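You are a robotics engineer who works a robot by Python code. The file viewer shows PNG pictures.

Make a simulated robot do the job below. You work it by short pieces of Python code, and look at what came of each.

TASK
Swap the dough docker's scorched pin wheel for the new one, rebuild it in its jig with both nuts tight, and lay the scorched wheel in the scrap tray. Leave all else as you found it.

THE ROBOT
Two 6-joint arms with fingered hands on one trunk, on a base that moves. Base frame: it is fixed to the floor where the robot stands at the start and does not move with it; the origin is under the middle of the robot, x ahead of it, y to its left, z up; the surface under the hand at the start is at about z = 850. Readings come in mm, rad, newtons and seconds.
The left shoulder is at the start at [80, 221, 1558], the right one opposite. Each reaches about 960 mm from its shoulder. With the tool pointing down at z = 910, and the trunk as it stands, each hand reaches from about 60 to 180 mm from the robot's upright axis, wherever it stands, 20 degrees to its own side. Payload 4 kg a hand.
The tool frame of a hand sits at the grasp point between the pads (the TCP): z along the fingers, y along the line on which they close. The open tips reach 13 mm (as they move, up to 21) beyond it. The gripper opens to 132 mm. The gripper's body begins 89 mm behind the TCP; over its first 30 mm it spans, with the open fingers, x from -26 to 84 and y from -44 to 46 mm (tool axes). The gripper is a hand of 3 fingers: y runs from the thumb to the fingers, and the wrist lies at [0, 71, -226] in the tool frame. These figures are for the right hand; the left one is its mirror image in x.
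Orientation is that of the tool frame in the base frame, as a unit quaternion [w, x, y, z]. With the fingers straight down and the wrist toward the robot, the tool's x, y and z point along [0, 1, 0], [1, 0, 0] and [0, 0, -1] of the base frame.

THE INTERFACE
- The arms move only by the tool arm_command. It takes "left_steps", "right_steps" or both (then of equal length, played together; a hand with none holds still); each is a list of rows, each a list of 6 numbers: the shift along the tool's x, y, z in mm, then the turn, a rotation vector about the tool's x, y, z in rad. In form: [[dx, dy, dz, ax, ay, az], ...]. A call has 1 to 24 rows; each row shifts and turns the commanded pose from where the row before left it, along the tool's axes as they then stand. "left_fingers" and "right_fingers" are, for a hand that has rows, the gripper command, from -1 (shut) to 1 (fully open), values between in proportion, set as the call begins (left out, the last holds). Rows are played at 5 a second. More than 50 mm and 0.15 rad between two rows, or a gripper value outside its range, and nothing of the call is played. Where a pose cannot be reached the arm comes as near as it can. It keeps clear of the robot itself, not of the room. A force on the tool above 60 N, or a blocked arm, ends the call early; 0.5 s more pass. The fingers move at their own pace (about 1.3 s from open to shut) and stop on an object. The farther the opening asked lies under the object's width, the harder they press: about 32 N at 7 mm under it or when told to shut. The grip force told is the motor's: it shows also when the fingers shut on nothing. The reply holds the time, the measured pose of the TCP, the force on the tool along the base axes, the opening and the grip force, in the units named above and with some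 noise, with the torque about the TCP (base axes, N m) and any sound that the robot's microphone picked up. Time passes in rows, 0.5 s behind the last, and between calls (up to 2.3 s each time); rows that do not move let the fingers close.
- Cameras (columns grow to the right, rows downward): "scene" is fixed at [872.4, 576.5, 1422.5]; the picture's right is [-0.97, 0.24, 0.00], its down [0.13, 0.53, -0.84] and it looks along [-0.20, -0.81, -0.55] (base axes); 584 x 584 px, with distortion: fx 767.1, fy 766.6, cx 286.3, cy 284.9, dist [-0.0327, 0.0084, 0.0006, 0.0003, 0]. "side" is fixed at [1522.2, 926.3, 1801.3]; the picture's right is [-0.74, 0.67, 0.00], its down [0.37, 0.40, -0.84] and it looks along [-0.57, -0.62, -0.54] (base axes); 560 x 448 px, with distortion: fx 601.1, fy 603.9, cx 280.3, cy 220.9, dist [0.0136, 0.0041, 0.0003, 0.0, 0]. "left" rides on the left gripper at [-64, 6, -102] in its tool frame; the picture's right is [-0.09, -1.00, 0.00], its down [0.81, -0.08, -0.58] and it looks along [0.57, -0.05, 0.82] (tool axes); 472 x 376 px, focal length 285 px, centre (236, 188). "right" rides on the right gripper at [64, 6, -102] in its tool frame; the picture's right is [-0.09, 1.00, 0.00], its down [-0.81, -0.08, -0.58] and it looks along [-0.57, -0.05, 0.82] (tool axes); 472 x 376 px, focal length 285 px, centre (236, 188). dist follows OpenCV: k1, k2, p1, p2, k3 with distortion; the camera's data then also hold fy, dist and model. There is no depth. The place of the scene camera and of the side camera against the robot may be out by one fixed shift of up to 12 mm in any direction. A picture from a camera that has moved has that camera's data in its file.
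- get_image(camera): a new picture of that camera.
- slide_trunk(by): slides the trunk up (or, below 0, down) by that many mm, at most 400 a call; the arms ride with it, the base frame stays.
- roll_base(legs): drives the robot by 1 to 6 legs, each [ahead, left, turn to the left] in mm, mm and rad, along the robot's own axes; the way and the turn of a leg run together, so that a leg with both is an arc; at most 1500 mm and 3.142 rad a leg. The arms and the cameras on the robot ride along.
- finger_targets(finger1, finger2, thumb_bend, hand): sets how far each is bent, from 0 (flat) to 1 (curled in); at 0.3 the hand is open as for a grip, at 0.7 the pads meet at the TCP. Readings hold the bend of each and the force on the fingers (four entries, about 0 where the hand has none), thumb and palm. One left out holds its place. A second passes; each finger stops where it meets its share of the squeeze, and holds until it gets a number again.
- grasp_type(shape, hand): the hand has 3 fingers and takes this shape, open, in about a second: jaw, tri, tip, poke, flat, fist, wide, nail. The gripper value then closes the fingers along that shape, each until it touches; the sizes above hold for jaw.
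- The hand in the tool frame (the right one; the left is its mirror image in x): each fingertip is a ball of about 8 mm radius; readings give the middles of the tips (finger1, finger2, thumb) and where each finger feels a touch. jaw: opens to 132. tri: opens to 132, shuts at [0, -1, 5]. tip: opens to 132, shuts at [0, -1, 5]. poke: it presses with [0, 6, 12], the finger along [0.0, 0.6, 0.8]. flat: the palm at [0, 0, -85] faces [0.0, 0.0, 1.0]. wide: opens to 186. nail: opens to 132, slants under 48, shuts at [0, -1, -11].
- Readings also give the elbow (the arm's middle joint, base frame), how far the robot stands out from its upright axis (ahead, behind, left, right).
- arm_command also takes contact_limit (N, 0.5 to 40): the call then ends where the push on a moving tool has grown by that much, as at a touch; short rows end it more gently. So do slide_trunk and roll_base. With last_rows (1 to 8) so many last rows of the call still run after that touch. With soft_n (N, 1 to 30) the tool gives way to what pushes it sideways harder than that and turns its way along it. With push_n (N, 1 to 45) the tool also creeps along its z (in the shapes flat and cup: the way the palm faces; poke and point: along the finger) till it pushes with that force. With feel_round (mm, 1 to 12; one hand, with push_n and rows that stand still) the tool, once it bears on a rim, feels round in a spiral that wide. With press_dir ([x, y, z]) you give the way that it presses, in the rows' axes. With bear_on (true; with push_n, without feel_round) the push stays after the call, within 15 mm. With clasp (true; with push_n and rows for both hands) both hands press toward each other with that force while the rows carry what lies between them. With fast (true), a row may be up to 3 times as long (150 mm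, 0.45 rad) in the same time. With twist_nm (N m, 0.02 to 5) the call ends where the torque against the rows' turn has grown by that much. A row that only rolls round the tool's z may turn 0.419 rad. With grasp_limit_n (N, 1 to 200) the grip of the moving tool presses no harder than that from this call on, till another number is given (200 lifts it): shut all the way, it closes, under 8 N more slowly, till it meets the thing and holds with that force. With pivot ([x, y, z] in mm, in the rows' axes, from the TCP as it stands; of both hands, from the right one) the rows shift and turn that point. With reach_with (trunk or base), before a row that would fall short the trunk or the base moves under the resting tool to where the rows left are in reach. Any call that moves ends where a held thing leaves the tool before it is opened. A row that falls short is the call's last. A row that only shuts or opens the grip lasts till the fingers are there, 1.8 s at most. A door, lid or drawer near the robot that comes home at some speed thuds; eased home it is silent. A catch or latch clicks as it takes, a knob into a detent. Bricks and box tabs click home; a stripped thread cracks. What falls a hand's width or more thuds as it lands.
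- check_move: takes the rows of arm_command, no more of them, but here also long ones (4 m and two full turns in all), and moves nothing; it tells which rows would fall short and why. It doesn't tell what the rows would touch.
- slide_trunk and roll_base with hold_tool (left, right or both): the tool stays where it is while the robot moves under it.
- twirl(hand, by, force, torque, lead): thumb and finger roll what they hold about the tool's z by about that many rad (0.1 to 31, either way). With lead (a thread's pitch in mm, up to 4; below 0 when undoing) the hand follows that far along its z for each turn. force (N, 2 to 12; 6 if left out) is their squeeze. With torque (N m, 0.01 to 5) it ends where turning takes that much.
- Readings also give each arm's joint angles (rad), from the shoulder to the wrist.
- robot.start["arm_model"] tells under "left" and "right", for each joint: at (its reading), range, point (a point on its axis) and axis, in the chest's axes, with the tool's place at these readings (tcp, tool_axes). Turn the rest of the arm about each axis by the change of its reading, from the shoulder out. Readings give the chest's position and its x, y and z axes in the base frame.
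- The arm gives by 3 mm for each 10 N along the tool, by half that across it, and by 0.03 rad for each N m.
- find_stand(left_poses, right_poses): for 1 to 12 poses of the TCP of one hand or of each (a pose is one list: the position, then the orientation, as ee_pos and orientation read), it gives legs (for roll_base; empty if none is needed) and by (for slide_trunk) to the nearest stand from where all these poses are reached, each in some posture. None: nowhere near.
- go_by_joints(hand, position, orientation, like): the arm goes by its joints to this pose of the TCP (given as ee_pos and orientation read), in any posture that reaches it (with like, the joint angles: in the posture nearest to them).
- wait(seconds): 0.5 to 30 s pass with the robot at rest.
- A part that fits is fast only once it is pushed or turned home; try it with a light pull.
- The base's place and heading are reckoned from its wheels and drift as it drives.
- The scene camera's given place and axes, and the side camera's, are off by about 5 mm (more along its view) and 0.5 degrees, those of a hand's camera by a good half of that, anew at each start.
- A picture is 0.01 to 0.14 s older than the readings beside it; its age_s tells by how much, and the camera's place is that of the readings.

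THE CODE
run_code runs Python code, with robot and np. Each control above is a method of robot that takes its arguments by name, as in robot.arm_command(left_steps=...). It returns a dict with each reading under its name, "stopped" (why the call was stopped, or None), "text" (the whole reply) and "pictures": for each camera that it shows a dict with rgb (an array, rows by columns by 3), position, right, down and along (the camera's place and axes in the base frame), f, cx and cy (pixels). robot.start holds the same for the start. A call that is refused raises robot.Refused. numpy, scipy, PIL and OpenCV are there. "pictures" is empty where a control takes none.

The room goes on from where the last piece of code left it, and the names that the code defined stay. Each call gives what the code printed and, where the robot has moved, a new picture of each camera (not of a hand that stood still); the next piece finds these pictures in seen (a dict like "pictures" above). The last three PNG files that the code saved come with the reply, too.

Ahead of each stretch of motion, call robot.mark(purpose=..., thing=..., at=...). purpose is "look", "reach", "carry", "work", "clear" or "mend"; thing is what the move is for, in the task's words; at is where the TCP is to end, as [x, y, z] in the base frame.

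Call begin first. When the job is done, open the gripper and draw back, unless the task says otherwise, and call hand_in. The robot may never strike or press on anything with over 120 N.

Request:
begin()

```text
The code runs in /workdir/runs/start0.
time_s: 0.0
left_ee_pos: [600.1, 220.7, 942.1]
left_orientation: [0.001, 0.707, 0.707, 0.001]
left_ft_force: [-1.2, -0.5, 0.2]
left_torque: [-0.05, -0.01, 0.02]
left_width: 132.2
left_finger_force: 0.0
left_shape: jaw
left_bend: [0.3, 0.3, 0.3]
left_finger forces: [0.0, 0.0, 0.0, 0.0, 0.1, 0.1]
left_fingertips: [[-11.4, 73.7, 5.0], [11.8, 73.2, 5.5], [0.4, -75.3, 3.8]]
left_joint angles: [0.0, 0.674, 0.0, 0.656, 0.0, -2.023, 0.002]
left_elbow: [344.5, 221.5, 1290.6]
right_ee_pos: [600.7, -221.7, 942.6]
right_orientation: [-0.001, 0.707, 0.708, 0.0]
right_ft_force: [-0.3, 0.6, 0.2]
right_torque: [0.0, 0.0, -0.02]
right_width: 131.9
right_finger_force: 0.0
right_shape: jaw
right_bend: [0.3, 0.3, 0.3]
right_finger forces: [0.1, 0.0, 0.0, 0.0, 0.1, 0.0]
right_fingertips: [[12.0, 74.1, 5.1], [-11.2, 73.6, 4.9], [-0.3, -75.1, 3.8]]
right_joint angles: [0.0, 0.675, 0.0, 0.651, 0.0, -2.023, 0.0]
right_elbow: [345.8, -220.3, 1289.7]
trunk travel left (down, up): [-811.0, 29.0]
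robot x, y, heading: [-0.9, -0.2, 0.002]
stands out: [726.0, 290.0, 293.0, 293.0]
chest position: [5.4, -0.1, 1557.6]
chest axes: [[1.0, 0.0, -0.0036], [0.0, 1.0, 0.0], [0.0036, 0.0, 1.0]]
at 0 s; pictures: scene, right, left, side
```

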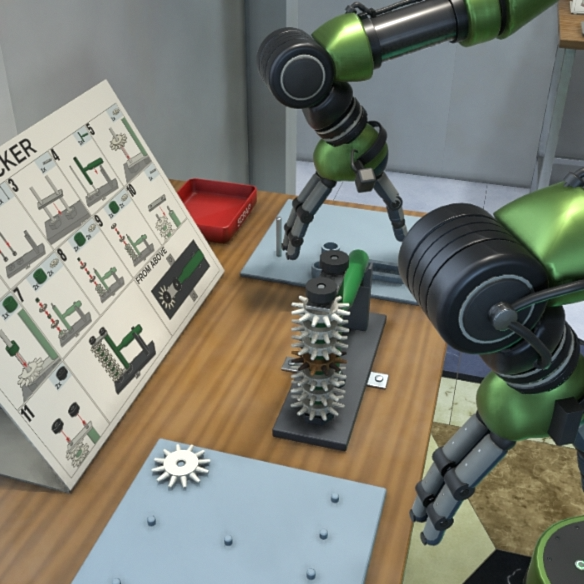

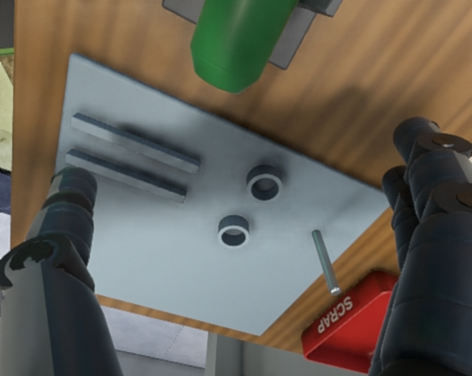

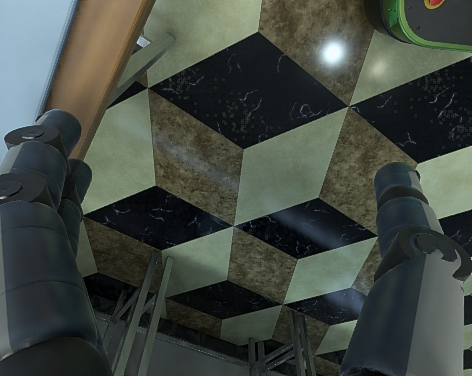

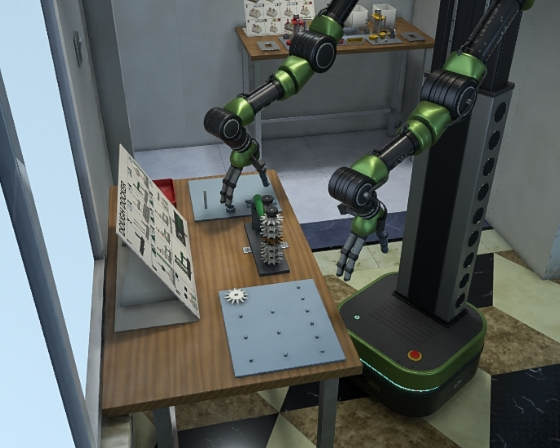

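```python
from PIL import Image
import cv2, json
P=robot.start['pictures']
for k,v in P.items():
    print(k,{a:(b if a!='rgb' else b.shape) for a,b in v.items()})
print([k for k in robot.start])
def up(img,box,s,name):
    im=Image.fromarray(img).crop(box)
    im=im.resize((int(im.width*s),int(im.height*s)),Image.LANCZOS)
    im.save(name)
up(P['scene']['rgb'],(0,60,240,500),3.5,'a.png')
up(P['scene']['rgb'],(230,200,430,460),5,'b.png')
up(P['side']['rgb'],(90,130,390,400),4,'c.png')
print(robot.start['arm_model'])
```

```text
scene {'position': array([ 872.4,  576.5, 1422.5]), 'right': array([-0.9697,  0.2444,  0.    ]), 'down': array([ 0.134 ,  0.5315, -0.8364]), 'along': array([-0.2044, -0.811 , -0.5481]), 'f': 767.1, 'cx': 286.3, 'cy': 284.9, 'fy': 766.6, 'dist': array([-0.0327,  0.0084,  0.0006,  0.0003,  0.    ]), 'model': 'radial', 'age_s': 0.109, 'rgb': (584, 584, 3)}
right {'position': array([ 606.4, -156.1, 1044.3]), 'right': array([ 0.9957, -0.0931, -0.0014]), 'down': array([-0.0753, -0.8142,  0.5757]), 'along': array([-0.0547, -0.573 , -0.8177]), 'f': 285.1, 'cx': 236.0, 'cy': 188.0, 'age_s': 0.117, 'rgb': (376, 472, 3)}
left {'position': array([ 605.4,  157.9, 1042.9]), 'right': array([-0.9956, -0.0936, -0.0019]), 'down': array([-0.0777,  0.8145,  0.575 ]), 'along': array([-0.0523,  0.5726, -0.8181]), 'f': 285.1, 'cx': 236.0, 'cy': 188.0, 'age_s': 0.114, 'rgb': (376, 472, 3)}
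side {'position': array([1522.2,  926.3, 1801.3]), 'right': array([-0.7384,  0.6743,  0.    ]), 'down': array([ 0.3666,  0.4015, -0.8393]), 'along': array([-0.5659, -0.6198, -0.5437]), 'f': 601.1, 'cx': 280.3, 'cy': 220.9, 'fy': 603.9, 'dist': array([0.0136, 0.0041, 0.0003, 0.    , 0.    ]), 'model': 'radial', 'age_s': 0.12, 'rgb': (448, 560, 3)}
['stopped', 'text', 'time_s', 'left_ee_pos', 'left_orientation', 'left_ft_force', 'left_torque', 'left_width', 'left_finger_force', 'left_shape', 'left_bend', 'left_finger forces', 'left_fingertips', 'left_joint angles', 'left_elbow', 'right_ee_pos', 'right_orientation', 'right_ft_force', 'right_torque', 'right_width', 'right_finger_force', 'right_shape', 'right_bend', 'right_finger forces', 'right_fingertips', 'right_joint angles', 'right_elbow', 'trunk travel left (down, up)', 'robot x, y, heading', 'stands out', 'chest position', 'chest axes', 'pictures', 'arm_model']
{'left': {'at': [-0.00017, 0.673, 0.0, 0.65712, -0.00017, -2.02353, 0.00087], 'range': [[-1.8675, 1.8675], [-1.15192, 2.16421], [0.0, 0.0], [0.03491, 2.56563], [-2.86234, 2.86234], [-2.00713, 2.00713], [-3.00197, 3.00197]], 'point': [[74.0, 220.8, 104.0], [74.4, 220.8, 0.4], [144.8, 220.8, -87.3], [338.8, 220.8, -268.2], [436.2, 220.8, -330.8], [662.3, 220.7, -385.5], [617.8, 220.7, -439.4]], 'axis': [[-0.0036, 0.0, 1.0], [-0.0002, -1.0, 0.0], [0.0, 0.0, 0.0], [-0.0002, -1.0, 0.0], [-0.972, 0.0002, 0.2349], [-0.0002, -1.0, -0.0002], [0.6364, -0.0003, 0.7713]], 'slides': [False, False, False, False, False, False, False], 'tcp': [593.5, 220.8, -611.6], 'tool_axes': [[-0.0005, 1.0, 0.0007], [1.0, 0.0005, 0.0083], [0.0083, 0.0007, -1.0]]}, 'right': {'at': [0.0, 0.67632, 0.0, 0.65153, 0.0, -2.02353, 0.0], 'range': [[-1.8675, 1.8675], [-1.15192, 2.16421], [0.0, 0.0],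 [0.03491, 2.56563], [-2.86234, 2.86234], [-2.00713, 2.00713], [-3.00197, 3.00197]], 'point': [[74.0, -220.8, 104.0], [74.4, -220.8, 0.4], [145.1, -220.8, -87.1], [339.7, -220.8, -267.3], [437.0, -220.8, -330.2], [662.9, -220.8, -385.3], [618.3, -220.8, -439.2]], 'axis': [[0.0036, 0.0, -1.0], [0.0, -1.0, 0.0], [0.0, 0.0, 0.0], [0.0, -1.0, 0.0], [0.9715, 0.0, -0.2371], [0.0, -1.0, 0.0001], [-0.6382, -0.0001, -0.7699]], 'slides': [False, False, False, False, False, False, False], 'tcp': [593.6, -220.9, -611.3], 'tool_axes': [[0.0, 1.0, -0.0001], [1.0, 0.0, 0.006], [0.006, -0.0001, -1.0]]}}
at 0 s; pictures: a.png, b.png, c.png
```

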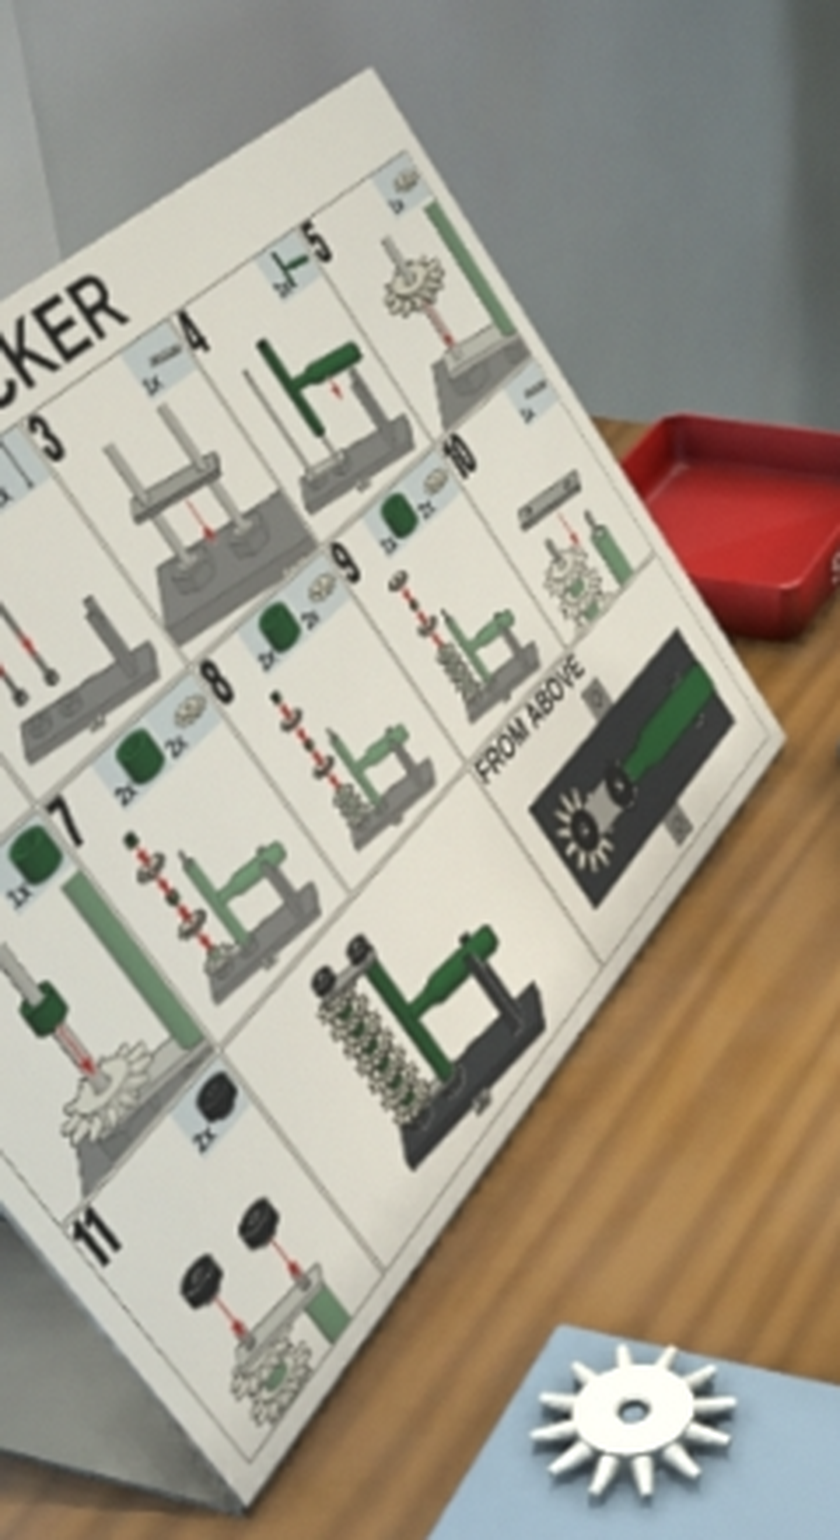

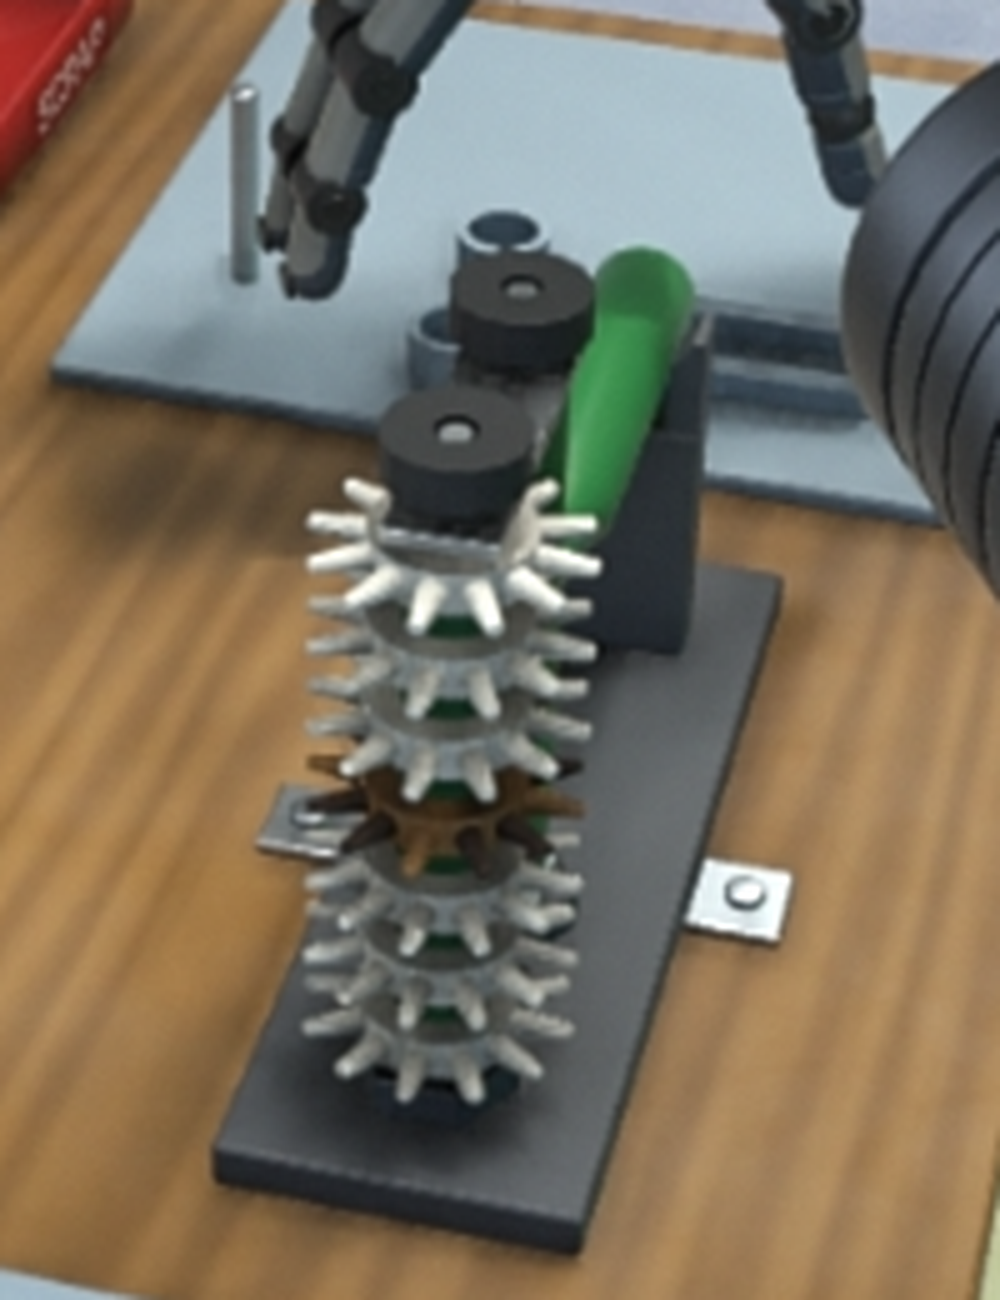

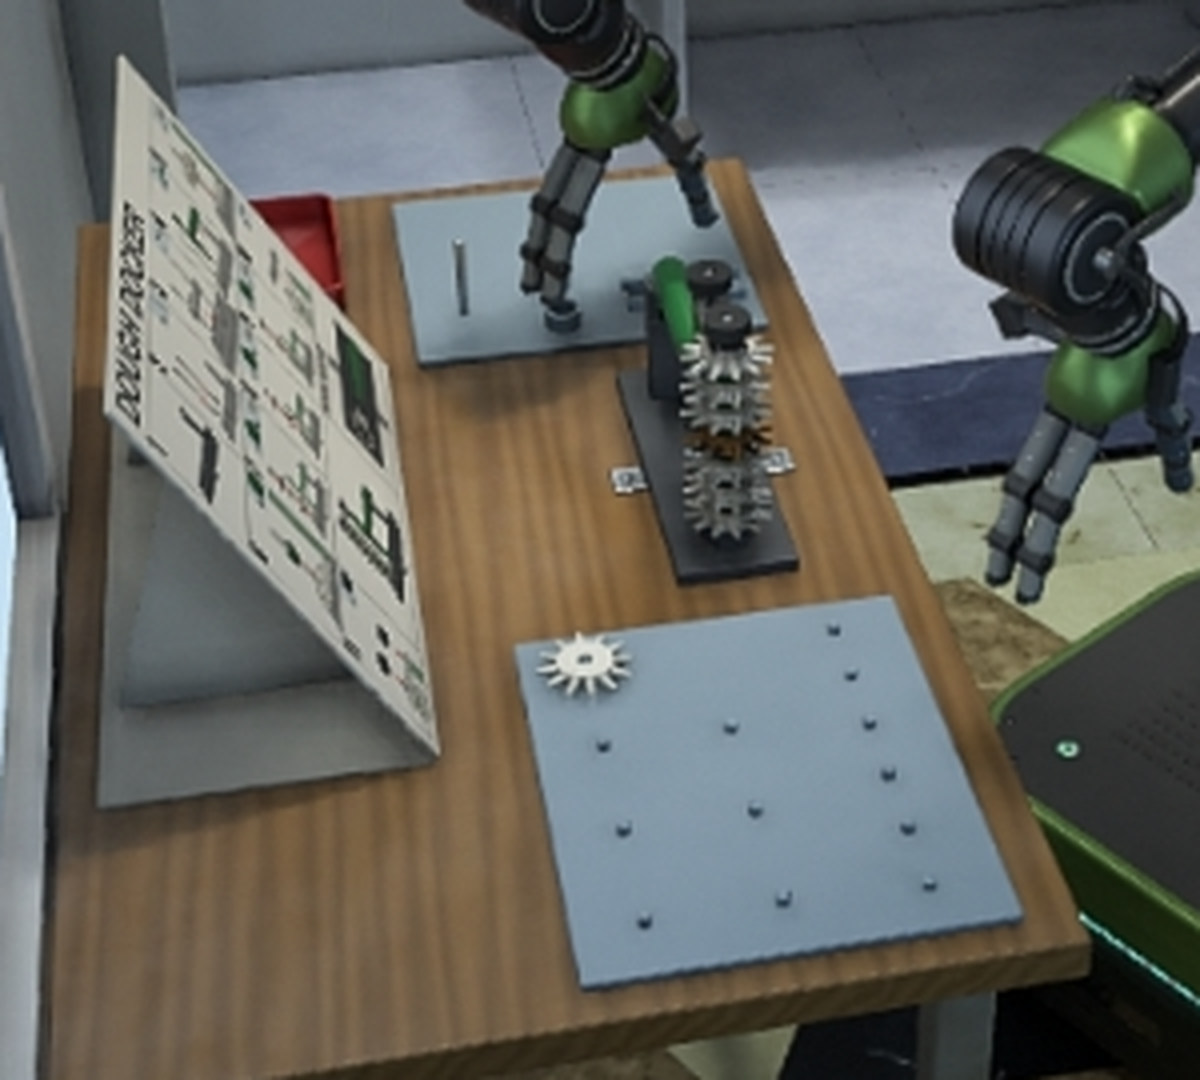

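```python
from scipy.spatial.transform import Rotation as Rot
from scipy.optimize import least_squares
def grab(cam,n=4):
    ims=[];
    for i in range(n):
        r=robot.get_image(camera=cam)
        p=r['pictures'][cam]
        ims.append(p['rgb'].astype(float))
    p=dict(p); p['rgb']=np.clip(np.mean(ims,0),0,255).astype(np.uint8)
    return p
S0=grab('scene',8); D0=grab('side',8); R0=grab('right',6); L0=grab('left',2)
def camK(c):
    K=np.array([[c['f'],0,c['cx']],[0,c.get('fy',c['f']),c['cy']],[0,0,1.]])
    d=np.array(c.get('dist',np.zeros(5)),float)
    R=np.array([c['right'],c['down'],c['along']],float)
    U,_,Vt=np.linalg.svd(R); R=U@Vt
    return K,d,R,np.array(c['position'],float)
def proj(c,X):
    K,d,R,p=camK(c); X=np.atleast_2d(np.array(X,float))
    Xc=(X-p)@R.T
    uv,_=cv2.projectPoints(Xc,np.zeros(3),np.zeros(3),K,d)
    return uv.reshape(-1,2)
def ray(c,uv):
    K,d,R,p=camK(c)
    n=cv2.undistortPoints(np.array(uv,float).reshape(1,1,2),K,d).ravel()
    v=R.T@np.array([n[0],n[1],1.]); return p,v/np.linalg.norm(v)
def onz(c,uv,z):
    p,v=ray(c,uv); return p+v*(z-p[2])/v[2]
def tri(obs):
    A=np.zeros((3,3));b=np.zeros(3);rs=[]
    for c,uv in obs:
        p,v=ray(c,uv);M=np.eye(3)-np.outer(v,v);A+=M;b+=M@p;rs.append((p,M))
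    X=np.linalg.solve(A,b)
    return X,[round(float(np.linalg.norm(M@(X-p))),1) for p,M in rs]
from PIL import ImageDraw
def zoom(c,box,s,name,pts=None,step=10,gamma=1.0,lines=None):
    img=c['rgb'] if isinstance(c,dict) else c
    if gamma!=1.0: img=(255*(img/255.)**gamma).astype(np.uint8)
    im=Image.fromarray(img).crop(box)
    im=im.resize((int(im.width*s),int(im.height*s)),Image.BICUBIC)
    d=ImageDraw.Draw(im)
    f=lambda u,v:((u+0.5-box[0])*s,(v+0.5-box[1])*s)
    if step:
        for u in range((box[0]//step+1)*step,box[2],step):
            x,_=f(u,0); d.line([(x,0),(x,8)],fill=(255,255,0)); d.text((x+2,8),str(u),fill=(255,255,0))
        for v in range((box[1]//step+1)*step,box[3],step):
            _,y=f(0,v); d.line([(0,y),(8,y)],fill=(255,255,0)); d.text((10,y-5),str(v),fill=(255,255,0))
    if pts is not None:
        for u,v in pts:
            x,y=f(u,v); d.ellipse([x-1.5,y-1.5,x+1.5,y+1.5],fill=(255,0,255))
    if lines is not None:
        for L in lines:
            d.line([f(u,v) for u,v in L],fill=(255,0,255))
    im.save(name)
    return im
np.set_printoptions(precision=2,suppress=True)
zoom(S0,(270,230,400,460),6,'a.png',gamma=0.7)
zoom(D0,(230,180,310,290),11,'b.png',gamma=0.7)
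zoom(R0,(0,0,472,376),3,'c.png',step=20,gamma=0.8)
```

```text
at 0 s; pictures: a.png, b.png, c.png
```

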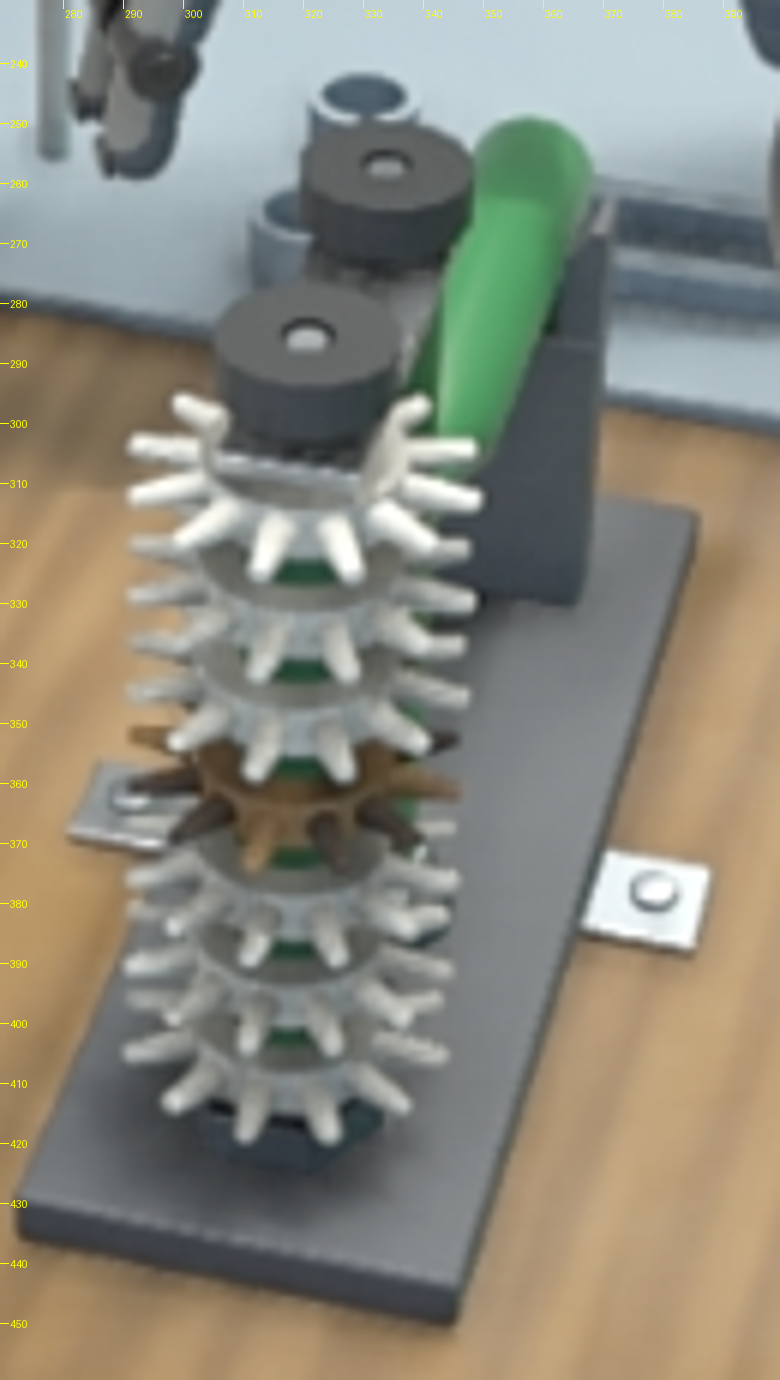

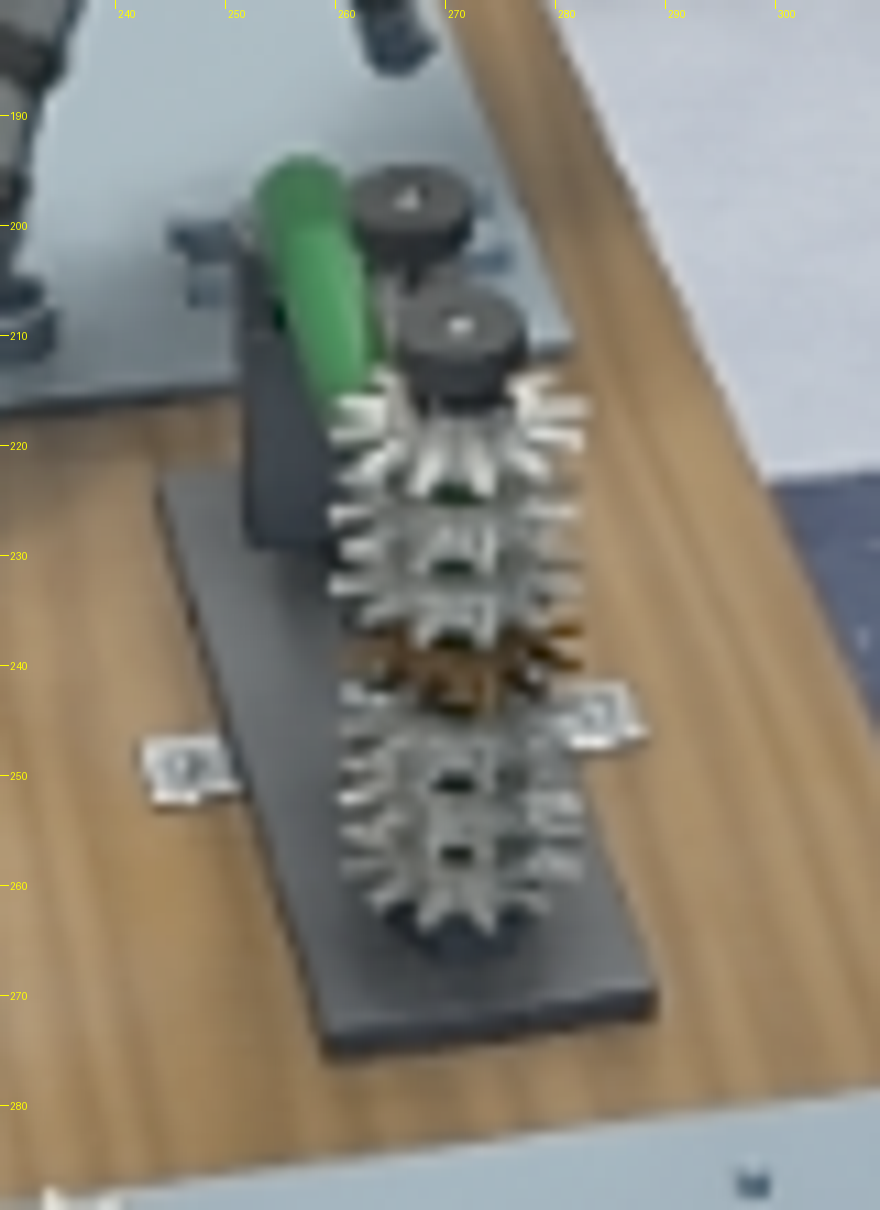

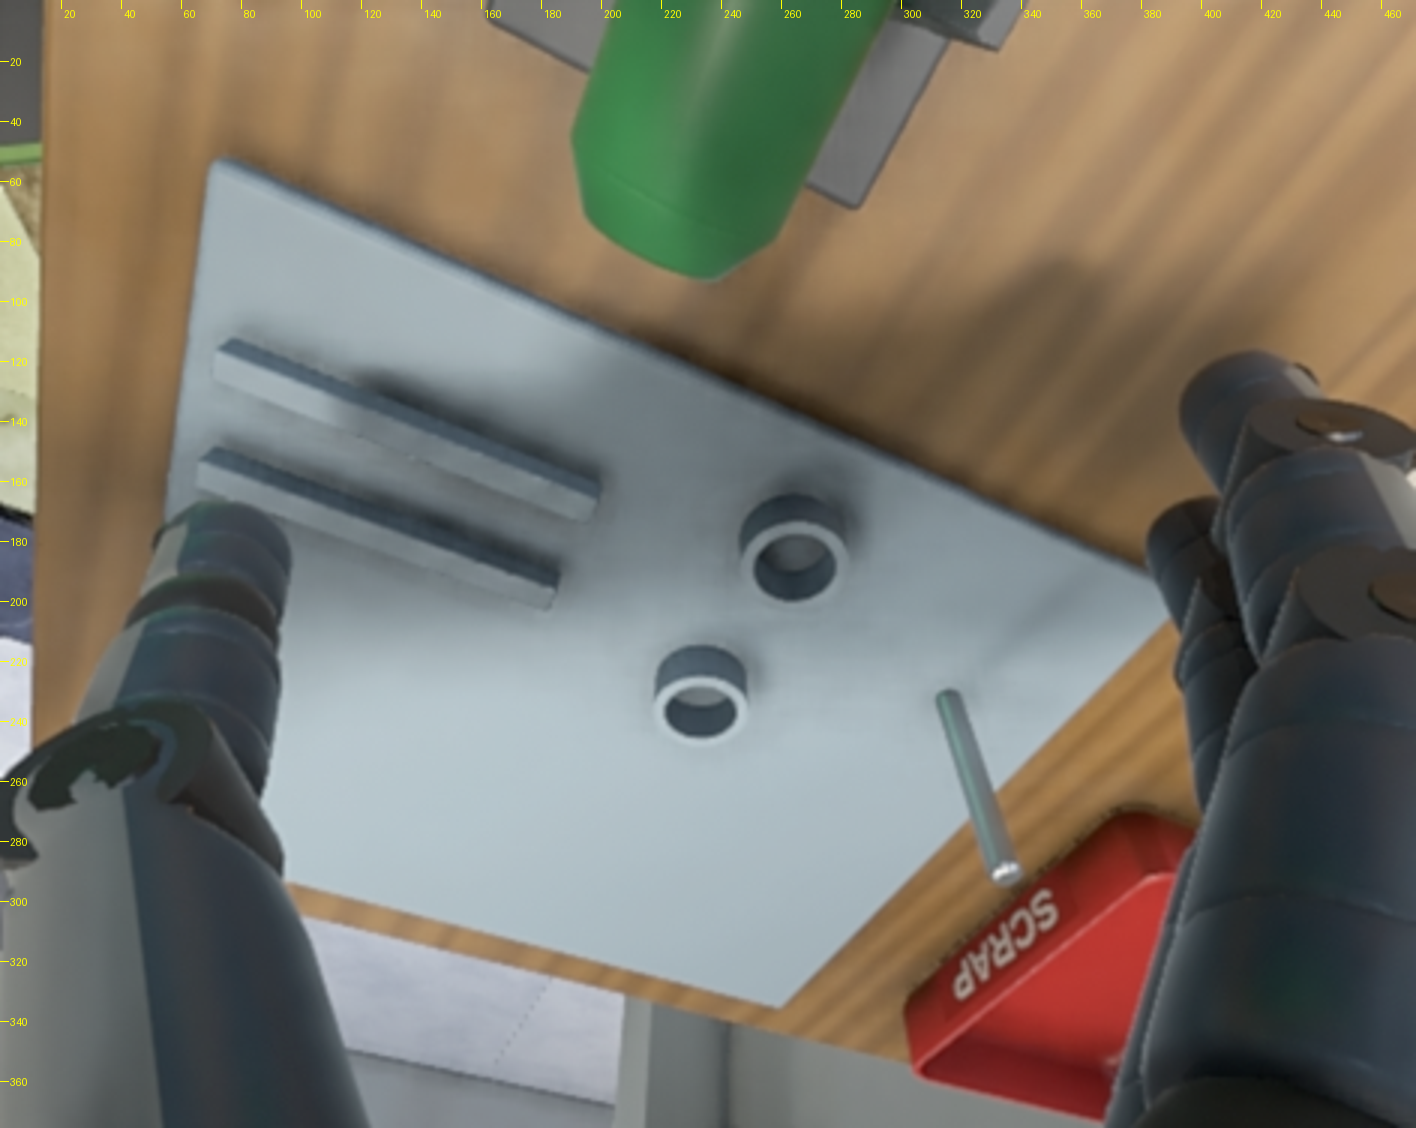

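```python
zoom(S0,(70,420,400,584),4.5,'a.png')
zoom(D0,(205,265,355,385),9,'b.png')
zoom(S0,(160,160,430,320),5.5,'c.png')
```

```text
at 0 s; pictures: a.png, b.png, c.png
```

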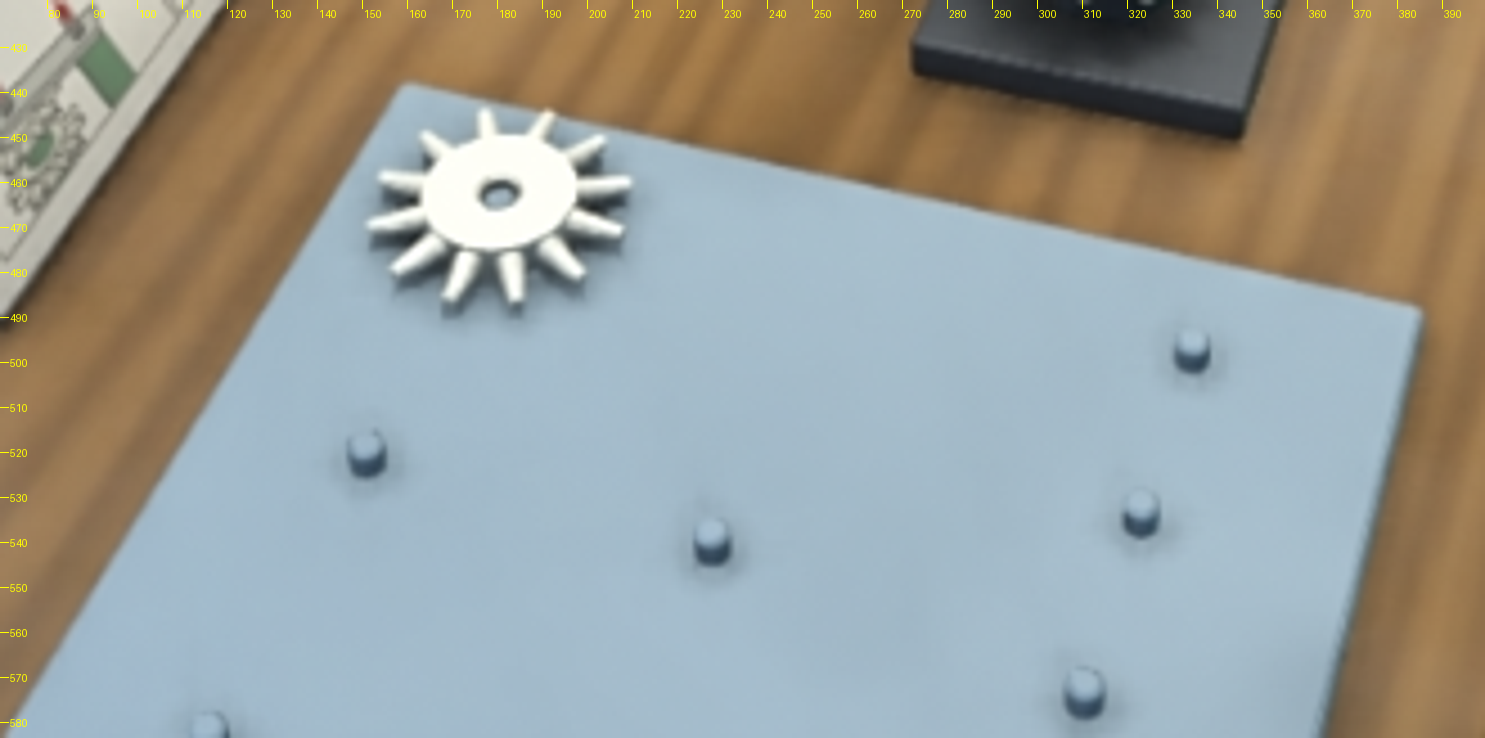

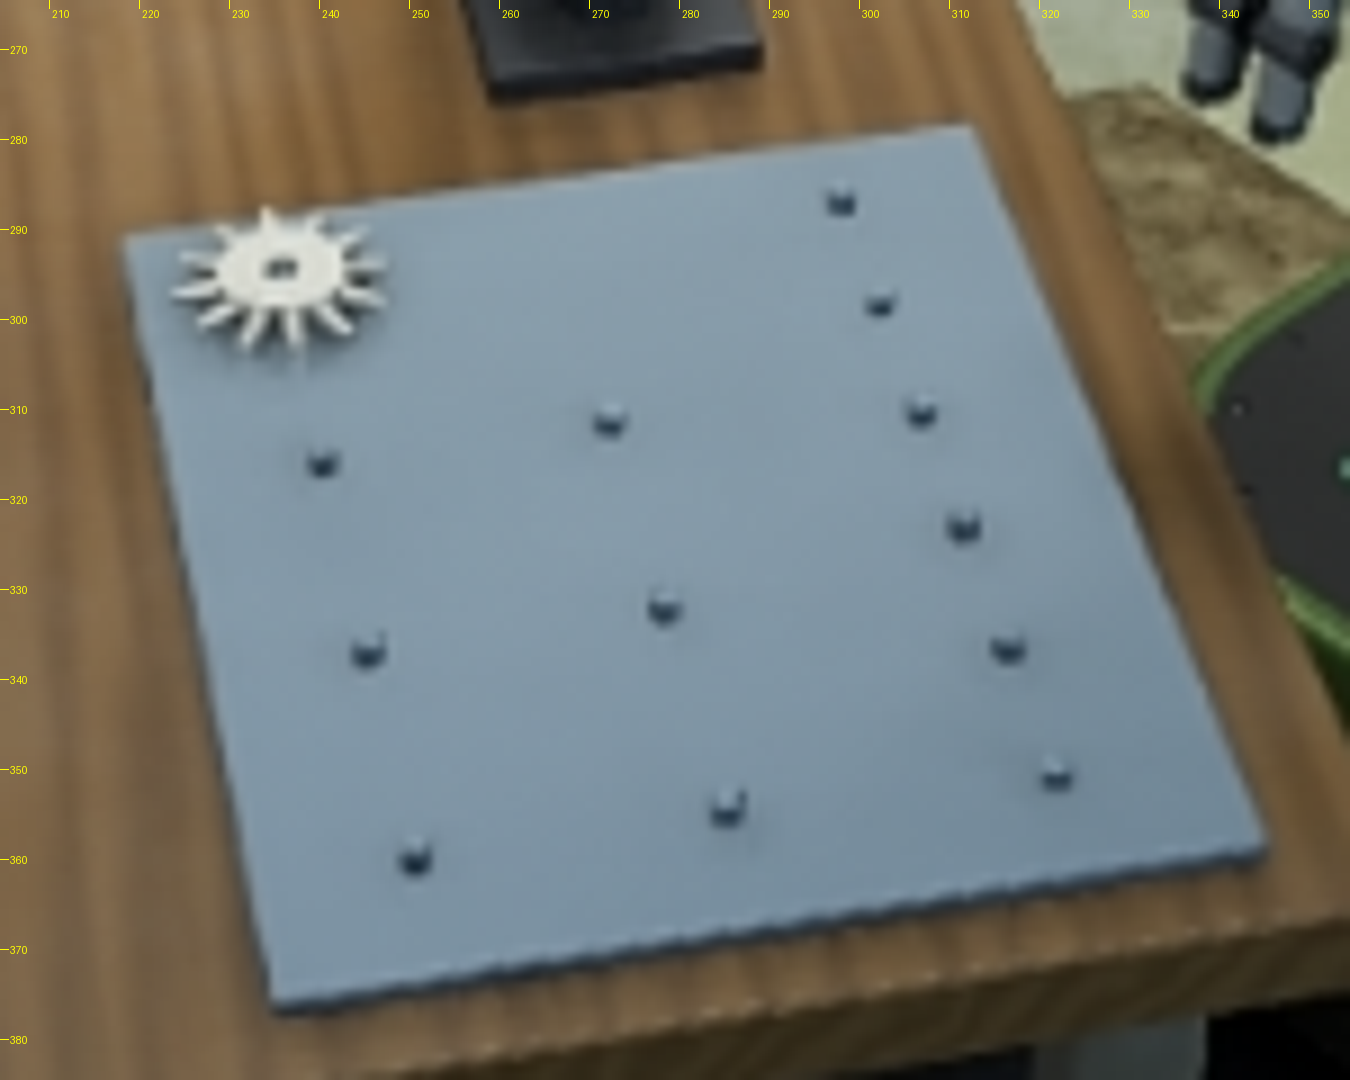

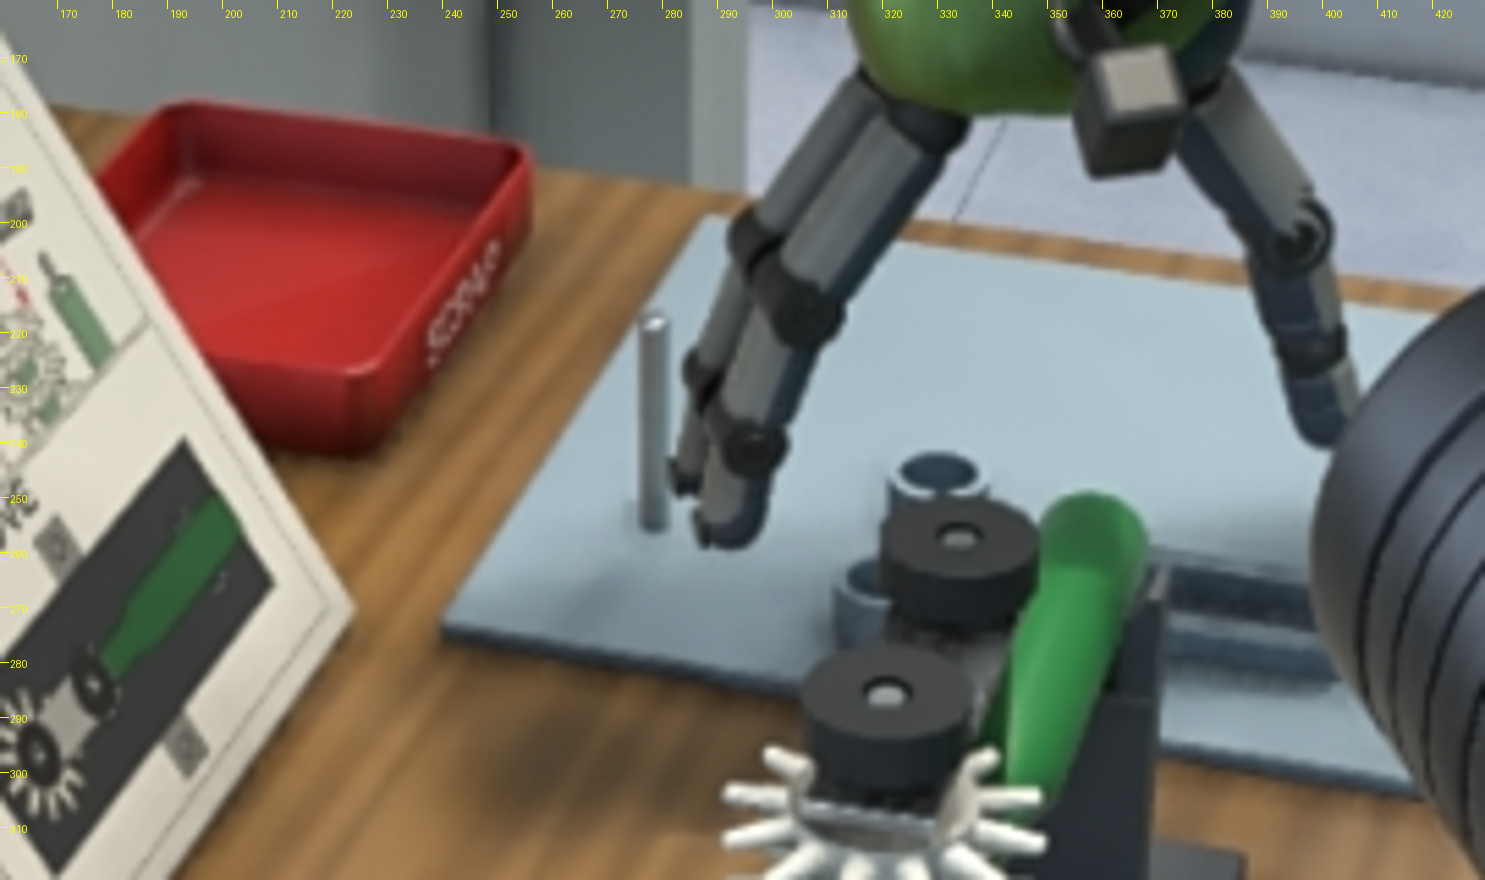

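```python
zoom(D0,(140,160,300,235),9,'a.png')
# rectify board
bc=[tri([(S0,(106.5,79.5)),(D0,(120.3,143.7))]),tri([(S0,(224,270.5)),(D0,(186.5,221))]),tri([(S0,(70.5,491.5)),(D0,(199.5,318.5))])]
for b in bc: print(b)
A,B,C=[b[0] for b in bc]
def rect(c,O,ex,ey,W,H,s):
    xs,ys=np.meshgrid(np.arange(int(W*s))/s,np.arange(int(H*s))/s)
    X=O+xs[...,None]*ex+ys[...,None]*ey
    uv=proj(c,X.reshape(-1,3)).reshape(xs.shape+(2,)).astype(np.float32)
    return cv2.remap(c['rgb'],uv[...,0],uv[...,1],cv2.INTER_CUBIC)
ex=(B-C);W=np.linalg.norm(ex);ex/=W; ey=(B-A);H=np.linalg.norm(ey);ey/=H
print(W,H)
Image.fromarray(rect(S0,A-ex*W,ex,ey,W,H,3.5)).save('b.png')
Image.fromarray(rect(D0,A-ex*W,ex,ey,W,H,2.5)).save('c.png')
```

```text
(array([ 859.59, -427.76, 1104.02]), [2.1, 2.1])
(array([ 731.49, -344.96,  843.23]), [3.6, 3.6])
(array([951.42,  24.83, 847.47]), [3.6, 3.6])
430.2671236875527 302.1190542537317
at 0 s; pictures: a.png, b.png, c.png
```

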